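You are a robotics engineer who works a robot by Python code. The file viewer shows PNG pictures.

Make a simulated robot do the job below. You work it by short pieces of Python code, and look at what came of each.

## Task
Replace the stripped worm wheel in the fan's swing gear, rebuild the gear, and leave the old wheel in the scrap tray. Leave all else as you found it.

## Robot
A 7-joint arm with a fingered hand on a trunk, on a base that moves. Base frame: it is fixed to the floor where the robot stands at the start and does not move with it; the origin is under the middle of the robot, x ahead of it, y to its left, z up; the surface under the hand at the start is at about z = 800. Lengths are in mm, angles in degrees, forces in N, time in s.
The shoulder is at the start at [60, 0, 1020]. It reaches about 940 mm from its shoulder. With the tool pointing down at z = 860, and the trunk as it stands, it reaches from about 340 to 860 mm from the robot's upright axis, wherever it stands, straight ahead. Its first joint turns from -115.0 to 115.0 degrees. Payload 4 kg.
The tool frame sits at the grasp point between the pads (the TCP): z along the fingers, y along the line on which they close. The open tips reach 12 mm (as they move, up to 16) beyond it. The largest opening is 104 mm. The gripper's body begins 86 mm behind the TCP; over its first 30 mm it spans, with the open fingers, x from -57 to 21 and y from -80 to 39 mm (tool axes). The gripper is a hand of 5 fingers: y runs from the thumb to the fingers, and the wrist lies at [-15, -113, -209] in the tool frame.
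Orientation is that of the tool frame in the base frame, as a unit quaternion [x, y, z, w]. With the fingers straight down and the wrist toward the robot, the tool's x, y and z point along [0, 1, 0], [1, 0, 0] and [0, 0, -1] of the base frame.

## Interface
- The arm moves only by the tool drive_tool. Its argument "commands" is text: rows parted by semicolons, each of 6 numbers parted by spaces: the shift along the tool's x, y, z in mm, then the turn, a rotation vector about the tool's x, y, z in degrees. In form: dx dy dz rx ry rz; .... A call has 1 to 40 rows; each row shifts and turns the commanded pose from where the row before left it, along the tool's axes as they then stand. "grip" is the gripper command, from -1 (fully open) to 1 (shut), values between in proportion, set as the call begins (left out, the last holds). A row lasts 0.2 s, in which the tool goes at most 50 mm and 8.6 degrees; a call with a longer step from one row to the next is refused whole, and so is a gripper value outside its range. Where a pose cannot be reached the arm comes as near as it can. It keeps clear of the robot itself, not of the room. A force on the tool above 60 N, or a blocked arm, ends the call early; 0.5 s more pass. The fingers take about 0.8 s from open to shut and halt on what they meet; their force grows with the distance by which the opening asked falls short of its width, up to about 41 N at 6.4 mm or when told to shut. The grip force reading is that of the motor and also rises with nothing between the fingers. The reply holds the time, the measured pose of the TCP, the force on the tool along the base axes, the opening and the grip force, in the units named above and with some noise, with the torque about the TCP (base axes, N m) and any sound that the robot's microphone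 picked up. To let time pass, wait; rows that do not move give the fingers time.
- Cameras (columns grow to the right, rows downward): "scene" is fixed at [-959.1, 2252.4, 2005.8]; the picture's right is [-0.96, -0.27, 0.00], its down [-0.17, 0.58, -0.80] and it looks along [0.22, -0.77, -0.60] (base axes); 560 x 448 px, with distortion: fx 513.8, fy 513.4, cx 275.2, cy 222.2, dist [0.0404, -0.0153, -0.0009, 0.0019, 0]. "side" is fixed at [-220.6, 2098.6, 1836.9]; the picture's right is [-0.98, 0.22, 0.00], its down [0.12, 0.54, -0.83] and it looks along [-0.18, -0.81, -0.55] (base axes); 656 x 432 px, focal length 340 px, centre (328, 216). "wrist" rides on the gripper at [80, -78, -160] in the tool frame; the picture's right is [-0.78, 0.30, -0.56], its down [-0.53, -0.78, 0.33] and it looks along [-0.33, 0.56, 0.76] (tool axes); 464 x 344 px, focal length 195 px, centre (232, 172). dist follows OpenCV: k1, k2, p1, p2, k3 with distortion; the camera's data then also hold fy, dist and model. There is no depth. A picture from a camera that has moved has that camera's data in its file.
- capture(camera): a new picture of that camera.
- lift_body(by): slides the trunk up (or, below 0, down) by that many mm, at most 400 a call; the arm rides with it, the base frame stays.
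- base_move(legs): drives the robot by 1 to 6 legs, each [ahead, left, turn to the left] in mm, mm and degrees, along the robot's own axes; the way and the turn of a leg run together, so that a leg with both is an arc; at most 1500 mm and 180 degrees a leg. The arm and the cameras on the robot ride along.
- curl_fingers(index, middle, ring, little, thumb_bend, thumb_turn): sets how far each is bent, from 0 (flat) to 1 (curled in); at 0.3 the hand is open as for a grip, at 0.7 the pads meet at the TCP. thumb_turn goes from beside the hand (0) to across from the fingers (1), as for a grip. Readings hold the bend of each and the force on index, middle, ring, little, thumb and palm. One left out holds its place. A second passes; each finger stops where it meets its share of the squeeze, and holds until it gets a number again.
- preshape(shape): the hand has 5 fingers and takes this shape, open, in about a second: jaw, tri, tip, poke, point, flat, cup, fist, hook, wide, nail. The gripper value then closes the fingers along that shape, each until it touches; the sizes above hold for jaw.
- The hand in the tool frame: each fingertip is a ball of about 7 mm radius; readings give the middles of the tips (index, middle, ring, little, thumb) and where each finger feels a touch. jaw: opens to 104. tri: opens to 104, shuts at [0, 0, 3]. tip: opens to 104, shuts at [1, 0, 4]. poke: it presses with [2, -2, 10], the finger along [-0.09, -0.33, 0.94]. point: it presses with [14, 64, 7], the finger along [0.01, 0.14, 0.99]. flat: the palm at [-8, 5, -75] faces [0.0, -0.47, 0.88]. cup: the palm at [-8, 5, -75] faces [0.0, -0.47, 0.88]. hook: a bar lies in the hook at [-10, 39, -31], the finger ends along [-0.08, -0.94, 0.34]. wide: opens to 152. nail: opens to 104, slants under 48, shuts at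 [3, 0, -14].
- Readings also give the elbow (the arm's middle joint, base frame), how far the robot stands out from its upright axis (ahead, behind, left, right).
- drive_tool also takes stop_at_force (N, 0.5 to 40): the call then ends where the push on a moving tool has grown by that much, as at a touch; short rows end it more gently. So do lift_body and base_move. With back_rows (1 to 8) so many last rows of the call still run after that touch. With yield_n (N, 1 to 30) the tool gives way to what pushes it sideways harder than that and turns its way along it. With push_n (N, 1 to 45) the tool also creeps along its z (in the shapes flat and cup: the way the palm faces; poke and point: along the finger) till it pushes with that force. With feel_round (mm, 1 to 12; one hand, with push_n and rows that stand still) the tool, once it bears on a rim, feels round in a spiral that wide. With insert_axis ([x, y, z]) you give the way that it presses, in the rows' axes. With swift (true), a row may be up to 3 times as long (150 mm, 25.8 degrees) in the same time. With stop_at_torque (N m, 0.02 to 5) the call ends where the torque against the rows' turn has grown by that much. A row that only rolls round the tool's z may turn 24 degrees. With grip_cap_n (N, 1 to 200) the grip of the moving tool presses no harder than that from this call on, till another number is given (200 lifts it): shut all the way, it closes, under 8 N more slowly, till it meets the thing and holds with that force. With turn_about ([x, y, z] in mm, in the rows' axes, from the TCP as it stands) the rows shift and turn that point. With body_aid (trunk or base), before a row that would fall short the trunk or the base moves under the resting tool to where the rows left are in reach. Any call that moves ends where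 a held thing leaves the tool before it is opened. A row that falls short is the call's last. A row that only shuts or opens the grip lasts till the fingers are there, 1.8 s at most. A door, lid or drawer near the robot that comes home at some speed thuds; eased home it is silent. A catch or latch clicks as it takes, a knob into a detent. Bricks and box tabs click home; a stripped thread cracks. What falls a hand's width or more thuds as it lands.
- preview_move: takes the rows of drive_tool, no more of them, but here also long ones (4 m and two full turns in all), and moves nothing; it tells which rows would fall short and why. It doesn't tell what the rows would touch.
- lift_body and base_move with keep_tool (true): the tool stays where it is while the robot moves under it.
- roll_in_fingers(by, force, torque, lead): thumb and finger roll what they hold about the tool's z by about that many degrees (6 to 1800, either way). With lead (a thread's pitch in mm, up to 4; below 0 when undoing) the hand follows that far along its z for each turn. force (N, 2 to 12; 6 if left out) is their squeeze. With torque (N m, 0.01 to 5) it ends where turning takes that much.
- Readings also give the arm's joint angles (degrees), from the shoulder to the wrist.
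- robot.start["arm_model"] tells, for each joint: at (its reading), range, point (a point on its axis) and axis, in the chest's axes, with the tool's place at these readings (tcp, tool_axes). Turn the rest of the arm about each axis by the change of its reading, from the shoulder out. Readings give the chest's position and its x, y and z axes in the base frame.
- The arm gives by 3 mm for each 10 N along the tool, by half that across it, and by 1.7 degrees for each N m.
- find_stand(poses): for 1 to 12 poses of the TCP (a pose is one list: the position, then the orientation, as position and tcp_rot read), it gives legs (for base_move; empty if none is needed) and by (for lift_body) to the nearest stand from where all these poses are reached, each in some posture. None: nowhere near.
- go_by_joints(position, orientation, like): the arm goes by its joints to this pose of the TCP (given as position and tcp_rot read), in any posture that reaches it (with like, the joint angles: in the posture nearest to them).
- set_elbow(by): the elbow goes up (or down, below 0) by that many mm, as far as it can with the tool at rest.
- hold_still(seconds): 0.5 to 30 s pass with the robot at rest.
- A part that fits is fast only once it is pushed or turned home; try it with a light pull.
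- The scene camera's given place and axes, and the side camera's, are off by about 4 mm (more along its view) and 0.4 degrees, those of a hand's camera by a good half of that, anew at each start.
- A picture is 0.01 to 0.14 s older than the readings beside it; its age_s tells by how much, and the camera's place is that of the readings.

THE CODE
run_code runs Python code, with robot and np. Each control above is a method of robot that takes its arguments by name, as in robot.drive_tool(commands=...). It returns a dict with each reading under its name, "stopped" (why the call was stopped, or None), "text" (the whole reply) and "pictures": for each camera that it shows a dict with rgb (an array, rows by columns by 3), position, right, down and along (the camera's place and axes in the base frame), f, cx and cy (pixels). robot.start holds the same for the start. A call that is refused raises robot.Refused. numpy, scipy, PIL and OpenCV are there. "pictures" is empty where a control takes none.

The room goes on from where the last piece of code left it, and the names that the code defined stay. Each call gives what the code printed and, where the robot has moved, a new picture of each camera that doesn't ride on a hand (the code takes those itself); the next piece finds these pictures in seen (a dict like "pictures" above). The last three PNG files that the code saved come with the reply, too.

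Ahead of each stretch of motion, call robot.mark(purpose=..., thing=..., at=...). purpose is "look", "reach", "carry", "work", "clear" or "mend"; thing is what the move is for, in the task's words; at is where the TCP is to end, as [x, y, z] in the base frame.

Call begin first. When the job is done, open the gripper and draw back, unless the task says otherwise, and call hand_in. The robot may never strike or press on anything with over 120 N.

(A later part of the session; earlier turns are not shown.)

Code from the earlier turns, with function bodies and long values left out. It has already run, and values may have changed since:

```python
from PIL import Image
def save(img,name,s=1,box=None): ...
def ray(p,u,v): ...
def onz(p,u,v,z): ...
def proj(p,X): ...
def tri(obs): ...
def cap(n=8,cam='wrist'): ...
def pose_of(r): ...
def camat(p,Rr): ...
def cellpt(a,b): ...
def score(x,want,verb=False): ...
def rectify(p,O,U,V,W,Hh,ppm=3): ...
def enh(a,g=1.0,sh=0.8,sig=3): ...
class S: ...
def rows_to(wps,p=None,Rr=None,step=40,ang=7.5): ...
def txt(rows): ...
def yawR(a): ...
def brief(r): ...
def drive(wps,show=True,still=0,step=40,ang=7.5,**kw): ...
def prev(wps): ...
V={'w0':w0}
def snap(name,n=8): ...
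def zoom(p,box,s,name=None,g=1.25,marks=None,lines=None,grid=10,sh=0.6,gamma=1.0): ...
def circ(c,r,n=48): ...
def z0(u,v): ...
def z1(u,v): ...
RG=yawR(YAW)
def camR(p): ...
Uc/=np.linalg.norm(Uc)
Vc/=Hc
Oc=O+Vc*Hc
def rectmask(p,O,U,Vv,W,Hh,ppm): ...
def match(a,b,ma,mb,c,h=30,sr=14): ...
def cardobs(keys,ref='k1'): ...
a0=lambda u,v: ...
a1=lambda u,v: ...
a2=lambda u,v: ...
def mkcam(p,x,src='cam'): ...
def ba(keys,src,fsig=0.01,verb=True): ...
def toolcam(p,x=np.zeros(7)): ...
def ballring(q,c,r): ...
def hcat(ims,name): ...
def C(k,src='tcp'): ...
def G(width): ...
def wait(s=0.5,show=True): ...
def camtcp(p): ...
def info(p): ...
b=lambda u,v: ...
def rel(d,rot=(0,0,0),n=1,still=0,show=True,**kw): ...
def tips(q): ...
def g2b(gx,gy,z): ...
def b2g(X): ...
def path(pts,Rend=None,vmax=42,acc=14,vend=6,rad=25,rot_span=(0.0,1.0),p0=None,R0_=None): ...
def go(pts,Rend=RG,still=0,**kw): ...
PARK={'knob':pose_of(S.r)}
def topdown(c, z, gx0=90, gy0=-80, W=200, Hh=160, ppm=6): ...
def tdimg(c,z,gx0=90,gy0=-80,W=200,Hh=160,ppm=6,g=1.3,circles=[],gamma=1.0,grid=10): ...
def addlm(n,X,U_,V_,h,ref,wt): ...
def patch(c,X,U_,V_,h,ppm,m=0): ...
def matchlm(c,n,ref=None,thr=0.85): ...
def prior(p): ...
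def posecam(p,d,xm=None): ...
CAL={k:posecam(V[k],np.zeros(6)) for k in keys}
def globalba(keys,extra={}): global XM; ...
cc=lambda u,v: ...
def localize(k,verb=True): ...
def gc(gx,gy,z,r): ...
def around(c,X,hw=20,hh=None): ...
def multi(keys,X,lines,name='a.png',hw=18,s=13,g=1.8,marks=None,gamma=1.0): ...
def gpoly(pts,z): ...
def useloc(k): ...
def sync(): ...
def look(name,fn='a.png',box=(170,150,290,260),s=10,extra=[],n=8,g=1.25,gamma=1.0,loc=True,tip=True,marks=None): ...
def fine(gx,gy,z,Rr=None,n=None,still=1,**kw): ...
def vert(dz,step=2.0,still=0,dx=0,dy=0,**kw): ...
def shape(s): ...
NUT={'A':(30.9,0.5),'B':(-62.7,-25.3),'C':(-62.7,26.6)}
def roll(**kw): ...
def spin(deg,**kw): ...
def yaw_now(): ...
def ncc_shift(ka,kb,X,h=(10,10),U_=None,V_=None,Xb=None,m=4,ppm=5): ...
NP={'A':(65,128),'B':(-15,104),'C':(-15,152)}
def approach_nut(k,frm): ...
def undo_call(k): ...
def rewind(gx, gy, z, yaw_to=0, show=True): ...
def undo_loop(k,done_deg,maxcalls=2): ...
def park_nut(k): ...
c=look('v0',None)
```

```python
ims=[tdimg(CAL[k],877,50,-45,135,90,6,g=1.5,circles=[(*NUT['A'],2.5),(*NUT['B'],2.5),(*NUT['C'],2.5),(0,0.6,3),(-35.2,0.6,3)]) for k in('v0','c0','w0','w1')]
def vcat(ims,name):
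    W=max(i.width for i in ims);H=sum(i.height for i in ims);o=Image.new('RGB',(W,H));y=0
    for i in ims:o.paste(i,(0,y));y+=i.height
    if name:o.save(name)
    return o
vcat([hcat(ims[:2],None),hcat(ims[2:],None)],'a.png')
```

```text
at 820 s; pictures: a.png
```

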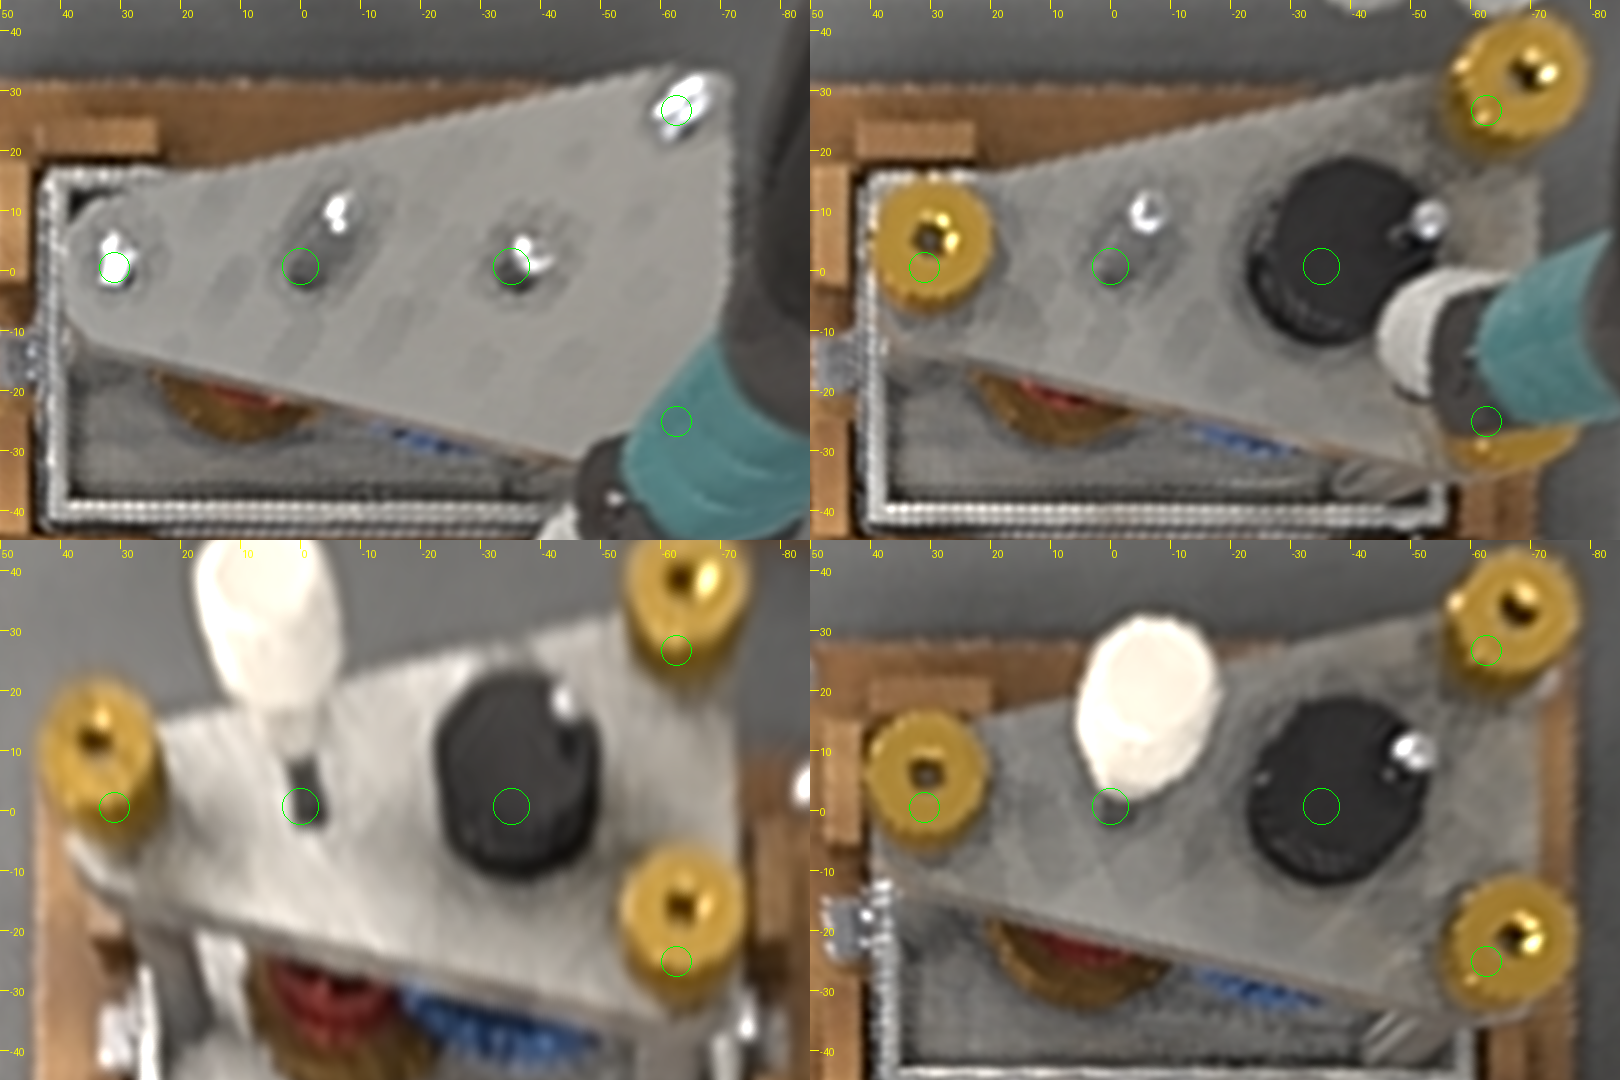

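```python
go([g2b(-26,0.8,886)],RG,vmax=14,acc=8,vend=5,grip=G(70),still=1)
c=look('v1',None)
fine(-26,0.8,877.6,RG)
c=look('v2',box=(160,150,290,270),s=8,g=1.4)
```

```text
t 821.5 p [ 580.8 -123.   886.6] rot [ -0.08   0.08 -10.71] F [1.0, 0.1, -0.5] T [0.01, 0.02, -0.01] w 70.2 gf 0.0 ff [0.1, 0.0, 0.0, 0.0, 0.0, 0.0] stop: None
    ["joints allow a turn about the tool's z of: [30.0, -130.0]"]
   loc v1 n 26 near 10 d [ 1.03 -0.51  0.08 -0.    0.   -0.04] rms 0.1 TCP(g) [-27.27   0.61 886.68] tilt(g) [ 0.    0.02 -0.08]
t 822.8 p [ 581.8 -123.1  876.5] rot [ -0.08   0.08 -10.71] F [0.1, 0.9, 0.0] T [0.0, -0.02, -0.01] w 70.2 gf 0.0 ff [0.0, 0.1, 0.1, 0.1, 0.1, 0.0] stop: None
    ["joints allow a turn about the tool's z of: [30.0, -130.0]"]
   loc v2 n 26 near 11 d [ 0.34  0.11  1.36 -0.02  0.03  0.02] rms 0.11 TCP(g) [-26.7    0.82 877.86] tilt(g) [-0.04 -0.01 -0.02]
at 823 s; pictures: scene, side, a.png
```

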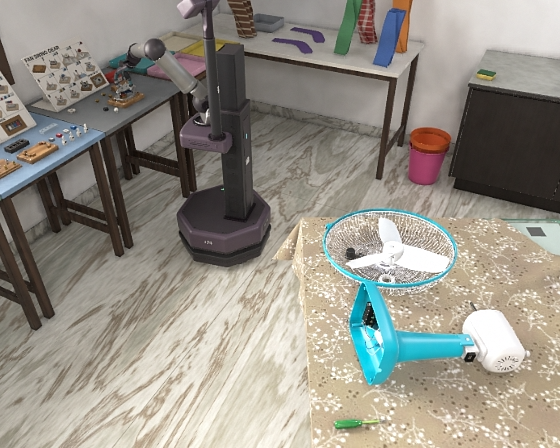

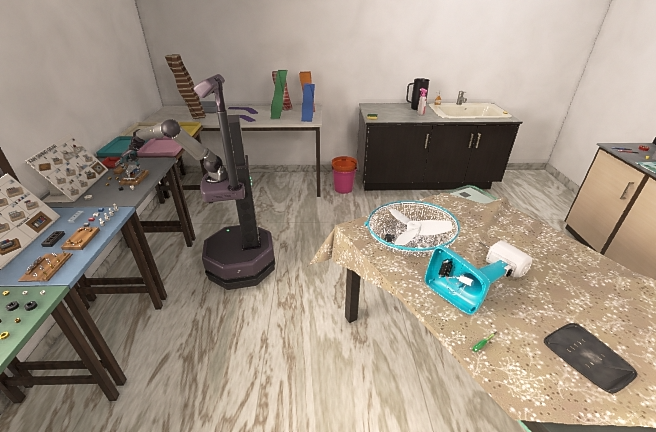

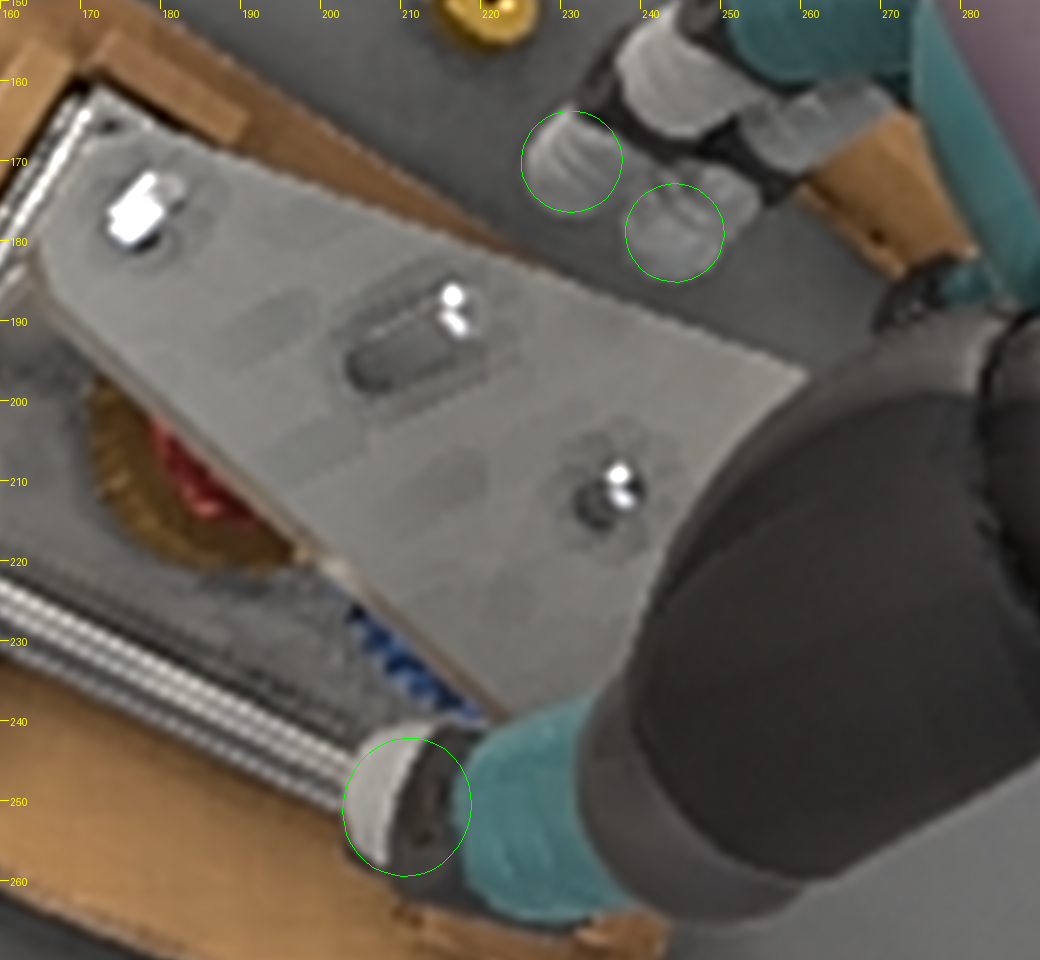

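```python
rel([0,0,0],still=4,grip=1,grip_cap_n=6)
c=look('v3',box=(160,150,290,270),s=8,g=1.4)
```

```text
t 824.9 p [ 582.2 -122.6  876.3] rot [ -0.08   0.08 -10.71] F [1.4, 1.7, -0.4] T [-0.02, 0.0, 0.02] w 49.1 gf 6.0 ff [2.7, 3.5, 0.0, 0.0, 5.1, 0.0] stop: None
    ['mean force: [0.79, 0.28, -0.11]', 'touch: [[7.6, 22.3, 3.8], [-9.6, 26.5, 4.1], -, -, [-0.6, -28.0, 2.8]]', "joints allow a turn about the tool's z of: [30.0, -130.0]"]
   tips [8.5, 28.1, 4.4] [-9.2, 31.7, 4.2] [-0.9, -33.7, 3.6]
   loc v3 n 27 near 12 d [ 0.23  0.27  0.96 -0.01  0.01  0.04] rms 0.11 TCP(g) [-26.     0.98 877.26] tilt(g) [-0.08  0.02 -0.1 ]
at 825 s; pictures: scene, side, a.png
```

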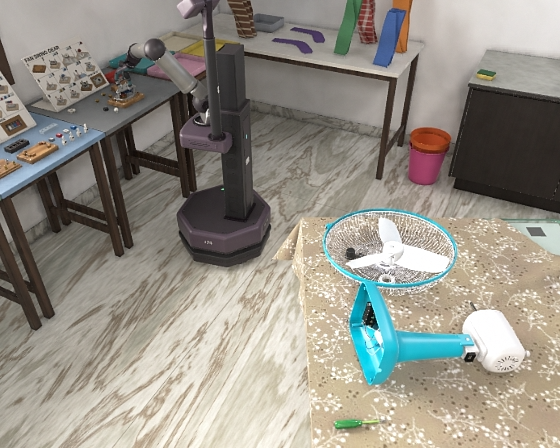

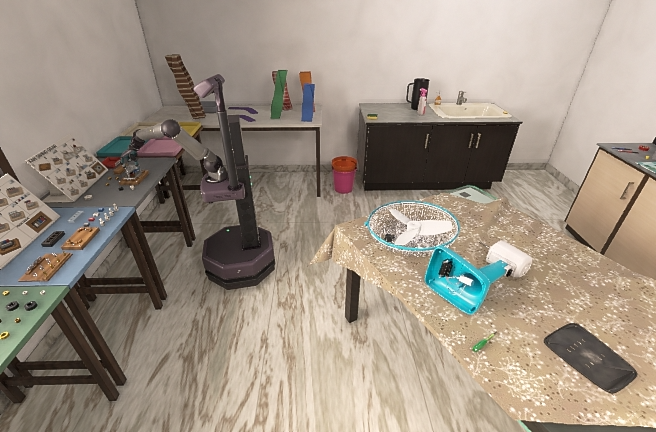

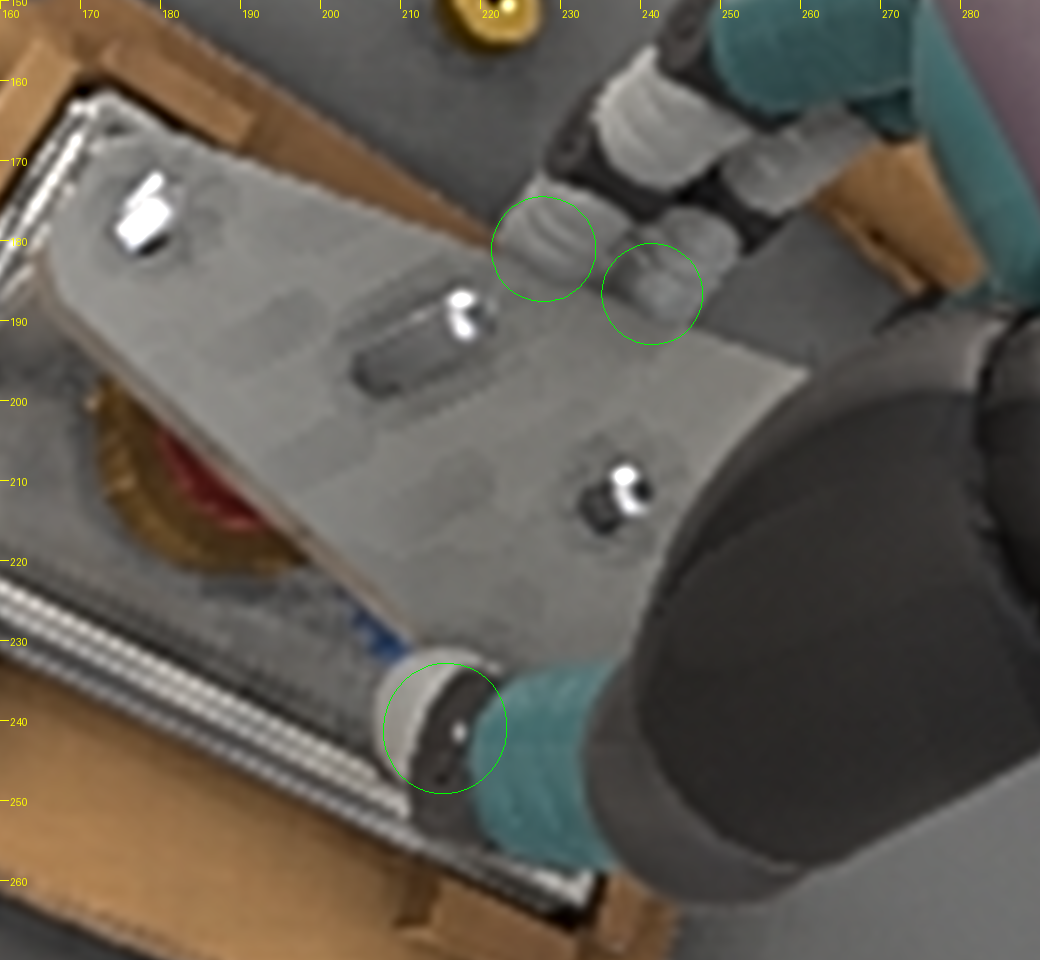

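```python
robot.mark(purpose='work',thing='cover plate',at=g2b(-26,1,910).round(1).tolist())
vert(13,1.5,stop_at_force=4)
c=look('v4',box=(150,150,290,270),s=8,g=1.4)
```

```text
t 827.2 p [ 583.1 -121.8  891.3] rot [ -0.08  -0.08 -10.71] F [0.9, 1.3, -0.3] T [0.0, -0.02, 0.03] w 48.6 gf 6.0 ff [3.3, 3.5, 0.0, 0.1, 4.9, 0.0] stop: None
    ['touch: [[6.7, 22.6, 4.1], [-9.7, 26.8, 4.6], -, -, [-0.8, -28.9, 3.9]]', "joints allow a turn about the tool's z of: [30.0, -120.0]"]
   loc v4 n 29 near 12 d [-0.2  -0.82 -1.22 -0.02  0.02  0.05] rms 0.15 TCP(g) [-26.2    1.49 890.08] tilt(g) [ 0.01  0.02 -0.06]
at 827 s; pictures: scene, side, a.png
```

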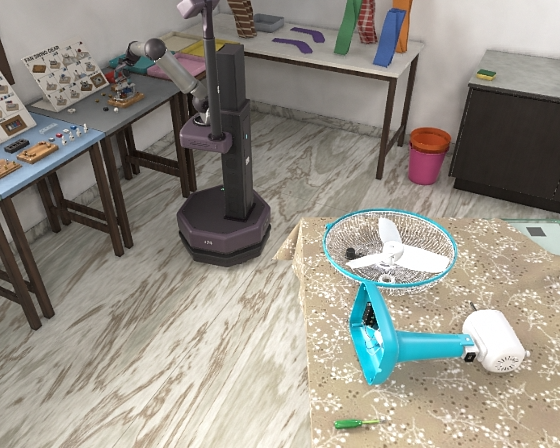

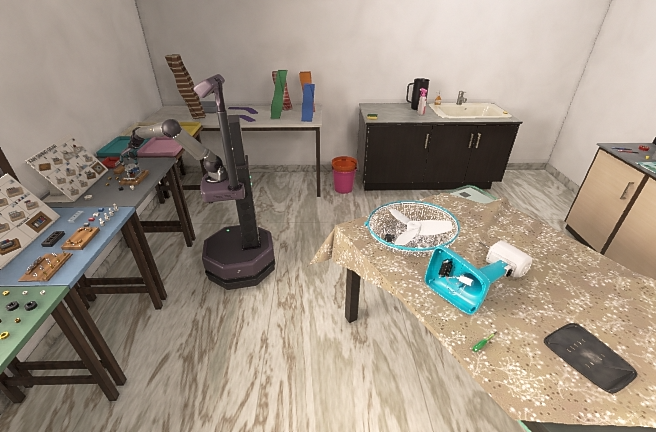

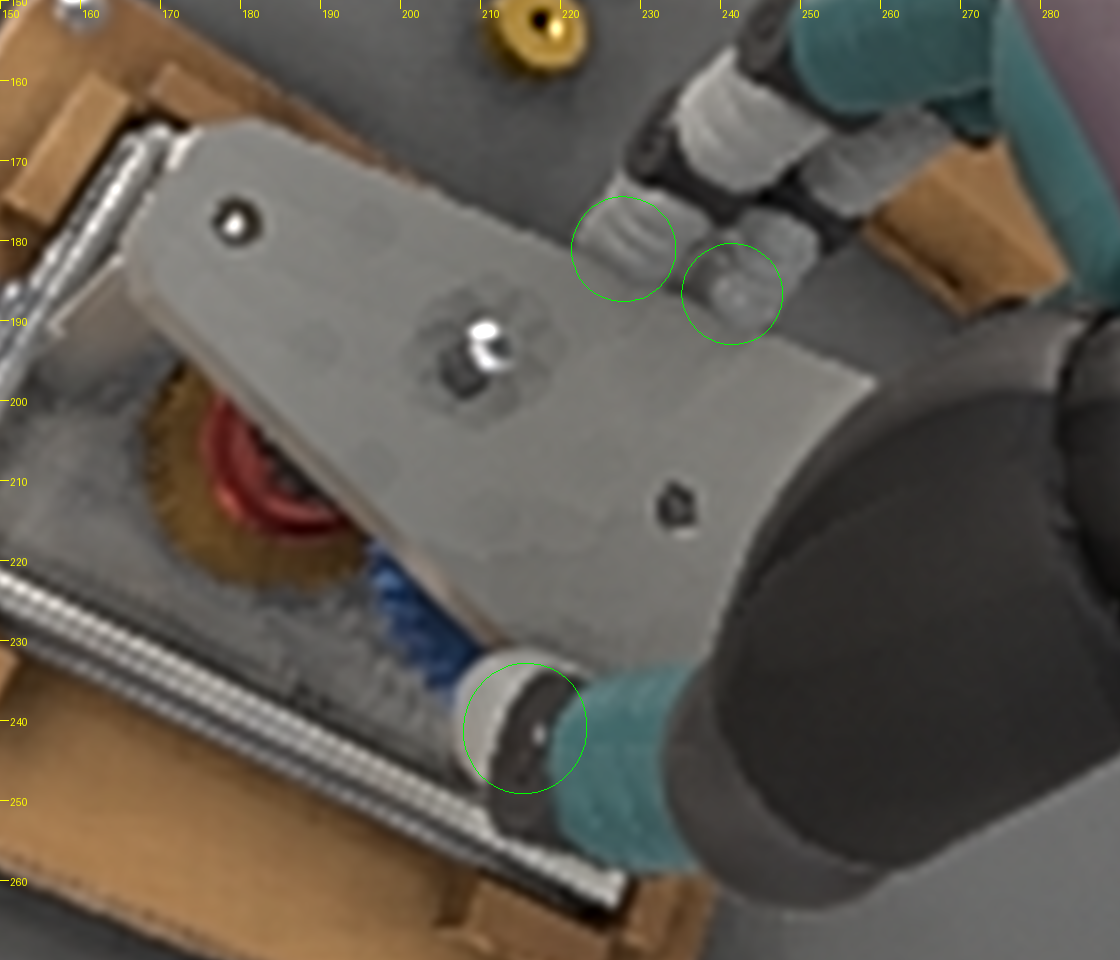

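```python
vert(17,2.5,stop_at_force=4)
c=look('v5','b.png',box=(150,150,290,270),s=8,g=1.4)
assert not S.r['stopped']
robot.mark(purpose='carry',thing='cover plate',at=g2b(15,134,816).round(1).tolist())
go([g2b(-26,1,930),g2b(15,134,925),g2b(15,134,824)],RG,rad=25,vmax=30,acc=10)
c=look('v6',None)
save(enh(c['rgb'],1.2,0.5,1),'w.png',3)
```

```text
t 829.0 p [ 584.3 -121.9  908.5] rot [ -0.08   0.08 -10.71] F [0.4, -0.1, -0.5] T [0.01, 0.0, 0.03] w 47.8 gf 5.8 ff [2.1, 3.2, 0.0, 0.1, 5.7, 0.0] stop: None
    ['touch: [[7.3, 22.9, 4.2], [-10.3, 26.6, 4.5], -, -, [-2.4, -28.2, 3.4]]', "joints allow a turn about the tool's z of: [30.0, -120.0]"]
   loc v5 n 32 near 12 d [-0.94 -0.33 -1.36 -0.02  0.03  0.11] rms 0.15 TCP(g) [-25.73   1.87 907.14] tilt(g) [-0.   -0.06 -0.02]
t 832.0 p [ 719.8 -108.4  823.9] rot [ -0.08  -0.24 -11.03] F [-0.6, 0.5, -0.3] T [-0.01, -0.03, 0.03] w 47.3 gf 6.1 ff [2.3, 3.0, 0.0, 0.0, 5.4, 0.0] stop: None
    ['touch: [[6.4, 22.7, 5.1], [-9.8, 27.4, 3.4], -, -, [-0.8, -27.9, 3.0]]', "joints allow a turn about the tool's z of: [20.0, -90.0]"]
   loc v6 n 15 near 1 d [-0.69 -0.15  0.71  0.02  0.02  0.04] rms 0.1 TCP(g) [ 12.92 132.72 824.61] tilt(g) [-0.13 -0.04  0.42]
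at 832 s; pictures: scene, side, b.png, w.png
```

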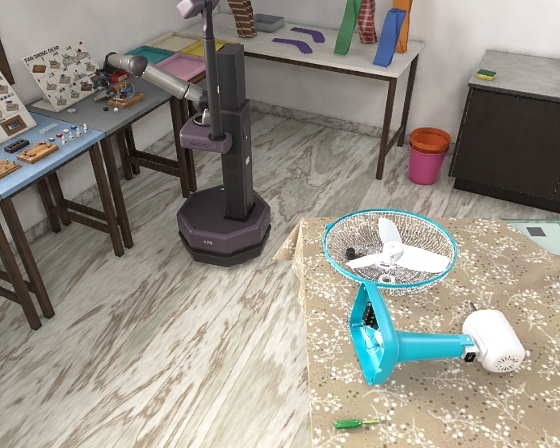

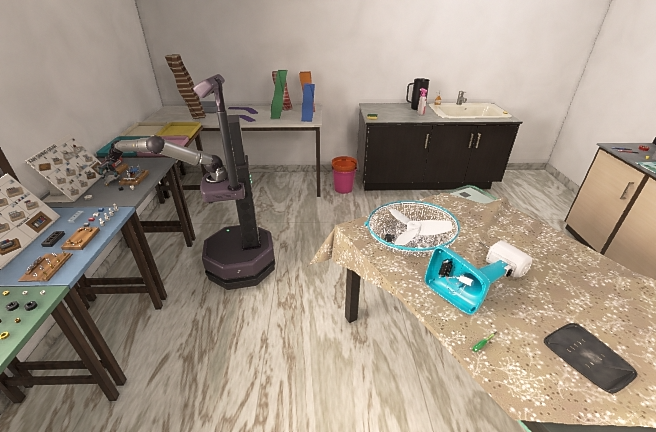

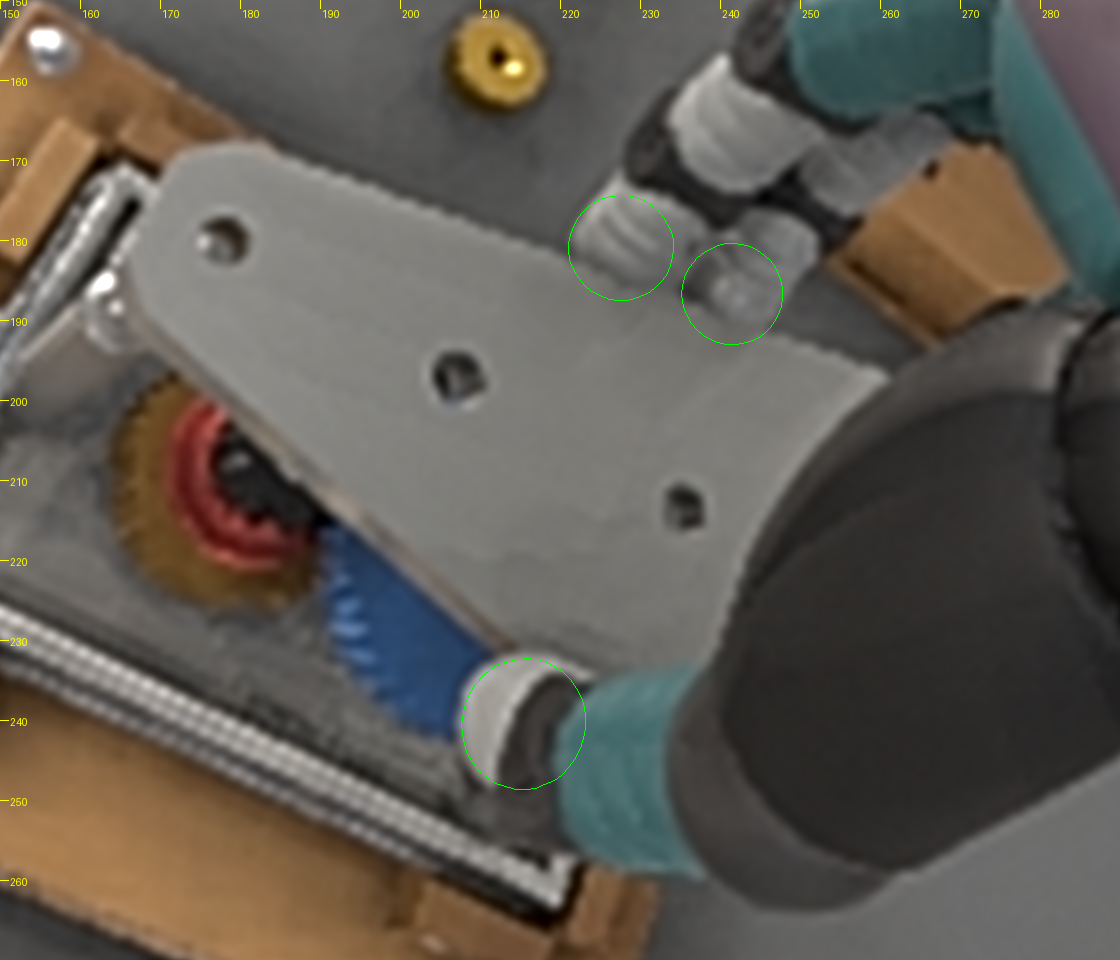

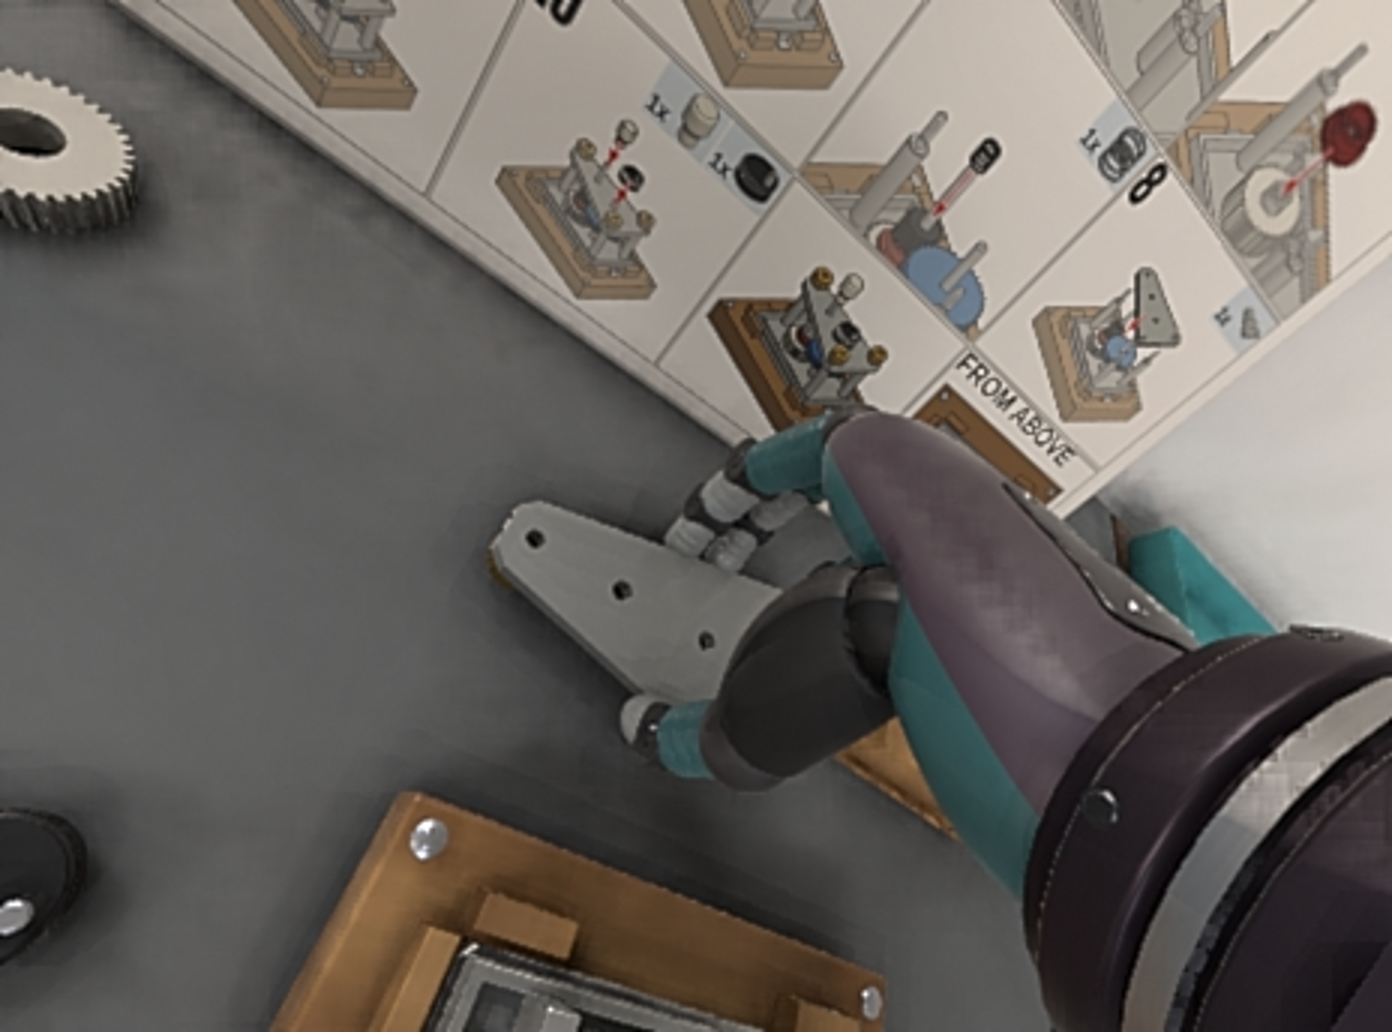

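```python
fine(15,134,821,None,still=0)
vert(-9,0.8,stop_at_force=2)
c=look('v7',None);PARK['cover']=c['tcp']
robot.mark(purpose='clear',thing='cover plate',at=g2b(15,134,870).round(1).tolist())
rel([0,0,0],still=1,grip=G(68))
c=look('v8','b.png',box=(150,150,290,270),s=8,g=1.4)
robot.mark(purpose='reach',thing='spring on the spindle',at=g2b(-1,0.5,872).round(1).tolist())
go([g2b(15,134,940),g2b(-1,0.5,940)],RG,rad=40,vend=10,still=1)
shape('tip')
c=look('s0',box=(140,160,260,270),s=11,g=1.5,tip=False)
```

```text
t 832.9 p [ 721.5 -105.2  821.4] rot [ -0.08  -0.24 -11.03] F [0.0, 0.3, -0.1] T [0.0, -0.01, -0.01] w 47.7 gf 6.1 ff [2.4, 2.8, 0.0, 0.1, 5.5, 0.0] stop: None
    ['touch: [[8.4, 22.3, 3.8], [-10.3, 26.7, 3.9], -, -, [0.3, -28.7, 2.5]]', "joints allow a turn about the tool's z of: [20.0, -80.0]"]
t 834.4 p [ 721.6 -105.2  821.1] rot [ -0.16   0.   -11.03] F [0.4, 0.4, 0.0] T [0.02, 0.01, -0.02] w 47.9 gf 6.2 ff [2.3, 3.4, 0.0, 0.1, 5.6, 0.1] stop: stopped in row 5: the force on the tool changed by as much as was asked; the commanded pose now lies on the row's line, as far along as the tool got
    ['touch: [[7.9, 23.2, 3.9], [-9.9, 27.4, 3.6], -, -, [-1.2, -28.8, 3.0]]', "joints allow a turn about the tool's z of: [20.0, -80.0]", "stopped in row 5: the force on the tool changed by as much as was asked; the commanded pose now lies on the row's line, as far along as the tool got"]
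   loc v7 n 15 near 1 d [-0.23 -0.66 -0.27 -0.    0.04  0.06] rms 0.09 TCP(g) [ 15.98 134.44 820.83] tilt(g) [ 0.01 -0.07  0.49]
t 836.0 p [ 721.6 -105.   821.1] rot [ -0.16  -0.16 -11.03] F [0.3, 0.2, 0.1] T [0.0, 0.01, -0.02] w 69.0 gf 0.1 ff [0.1, 0.0, 0.0, 0.0, 0.0, 0.0] stop: None
    ['mean force: [0.05, -0.13, 0.06]', "joints allow a turn about the tool's z of: [20.0, -80.0]"]
   tips [9.3, 40.8, 4.4] [-8.4, 41.8, 4.3] [-0.5, -43.0, 3.2]
   loc v8 n 15 near 1 d [-0.25 -0.67 -0.26 -0.    0.04  0.05] rms 0.09 TCP(g) [ 16.16 134.39 820.84] tilt(g) [-0.01 -0.05  0.48]
t 838.3 p [587.9 -97.3 939.7] rot [ -0.08  -0.24 -10.55] F [0.6, 0.0, -1.0] T [0.02, -0.01, 0.05] w 69.0 gf 0.1 ff [0.0, 0.0, 0.0, 0.0, 0.0, 0.1] stop: None
    ["joints allow a turn about the tool's z of: [30.0, -110.0]"]
t 839.2 p [587.8 -97.2 939.8] rot [ -0.08  -0.08 -10.55] F [0.8, 0.7, 0.5] T [-0.02, -0.03, 0.01] w 90.2 gf 0.1 ff [0.0, 0.0, 0.0, 0.0, 0.1, 0.0] stop: None
   loc s0 n 39 near 11 d [-0.4  -1.34 -0.07 -0.05 -0.01 -0.04] rms 0.11 TCP(g) [ -1.7    1.44 939.73] tilt(g) [-0.11 -0.03 -0.16]
at 839 s; pictures: scene, side, b.png, a.png
```

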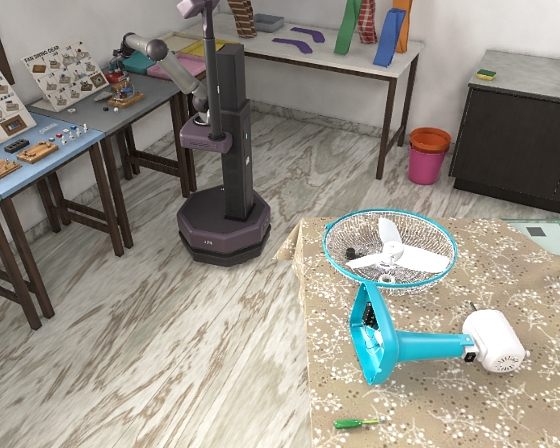

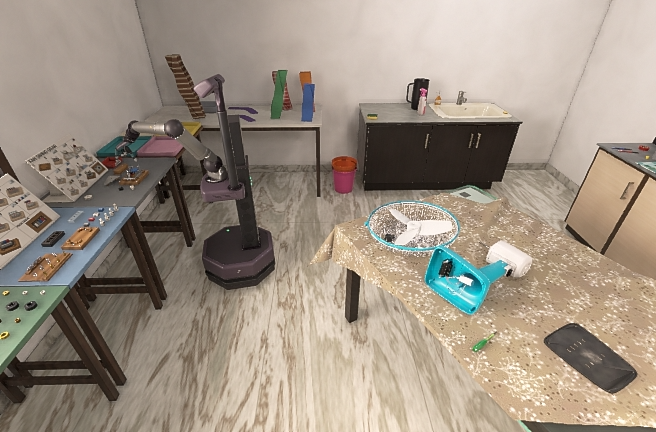

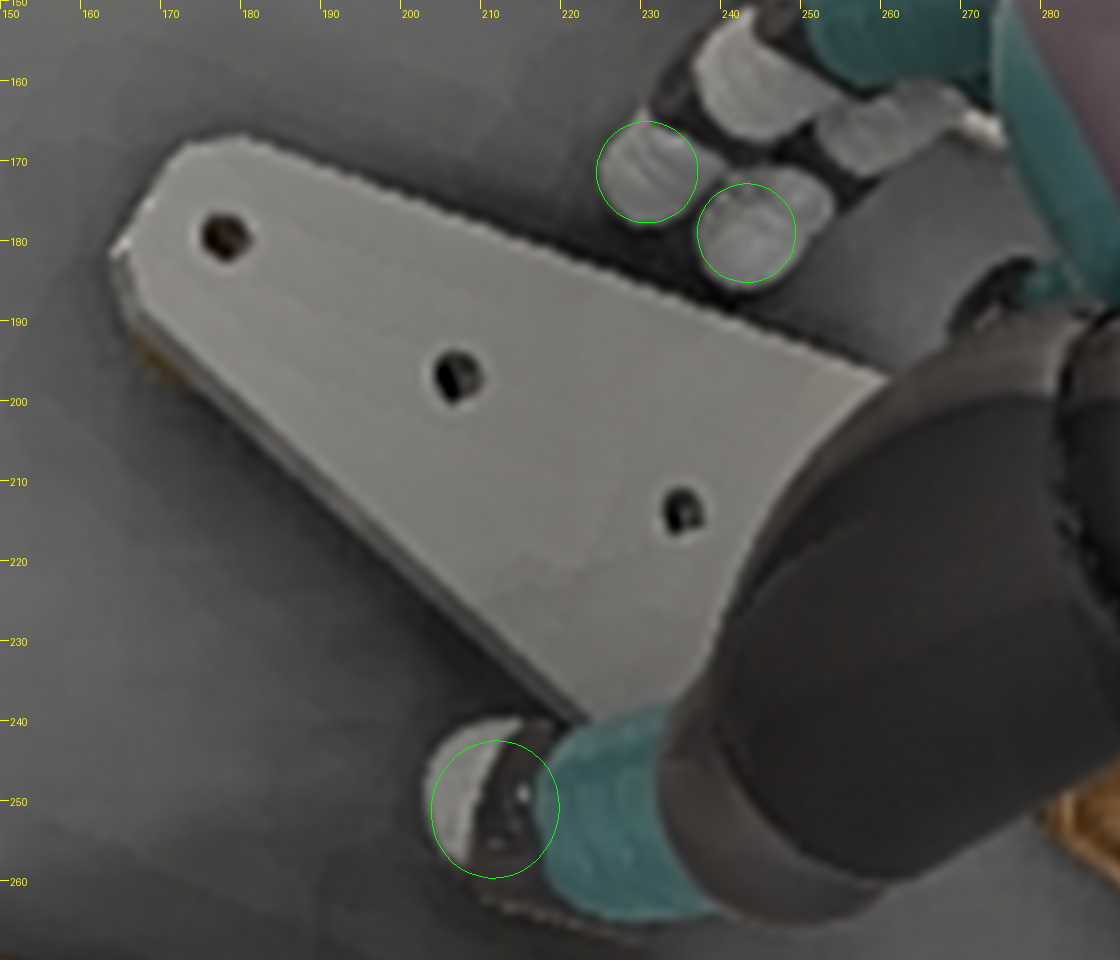

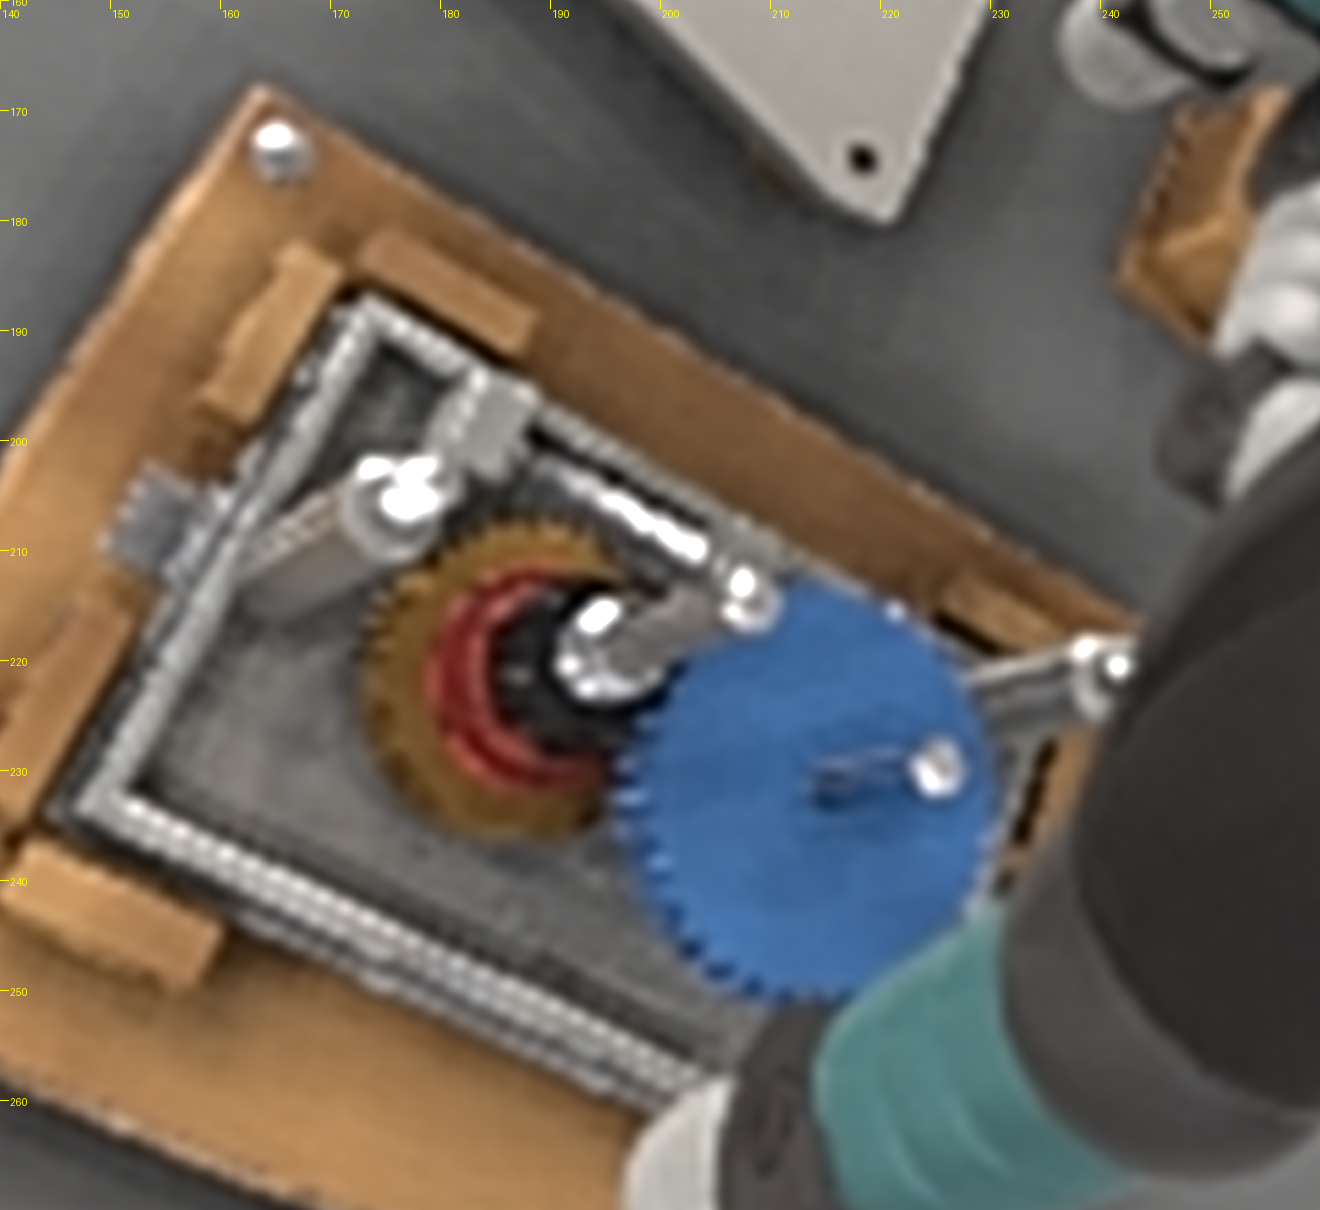

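```python
SP=(-0.8,0.5);BG=(-35.3,0.5)
L=[gc(*BG,862,27),gc(*BG,856,27),gc(*SP,862,10),gc(*SP,852,10),gc(*SP,848,14),gc(*SP,842,20),gc(*SP,832,20),gc(*SP,872,5)]
ims=[zoom(CAL[k],around(CAL[k],g2b(-15,0,855),38,30),10,g=1.7,lines=L,marks=[g2b(*BG,862),g2b(*BG,885),g2b(*SP,897)]) for k in('s0','v5','w0','v4')]
vcat([hcat(ims[:2],None),hcat(ims[2:],None)],'a.png')
w=cap(16)
save(enh(rectify(V['v6'],Oc+Uc*205-Vc*30,Uc,-Vc,200,180,7),1.3,0.8,6),'b.png')
```

```text
at 842 s; pictures: a.png, b.png
```

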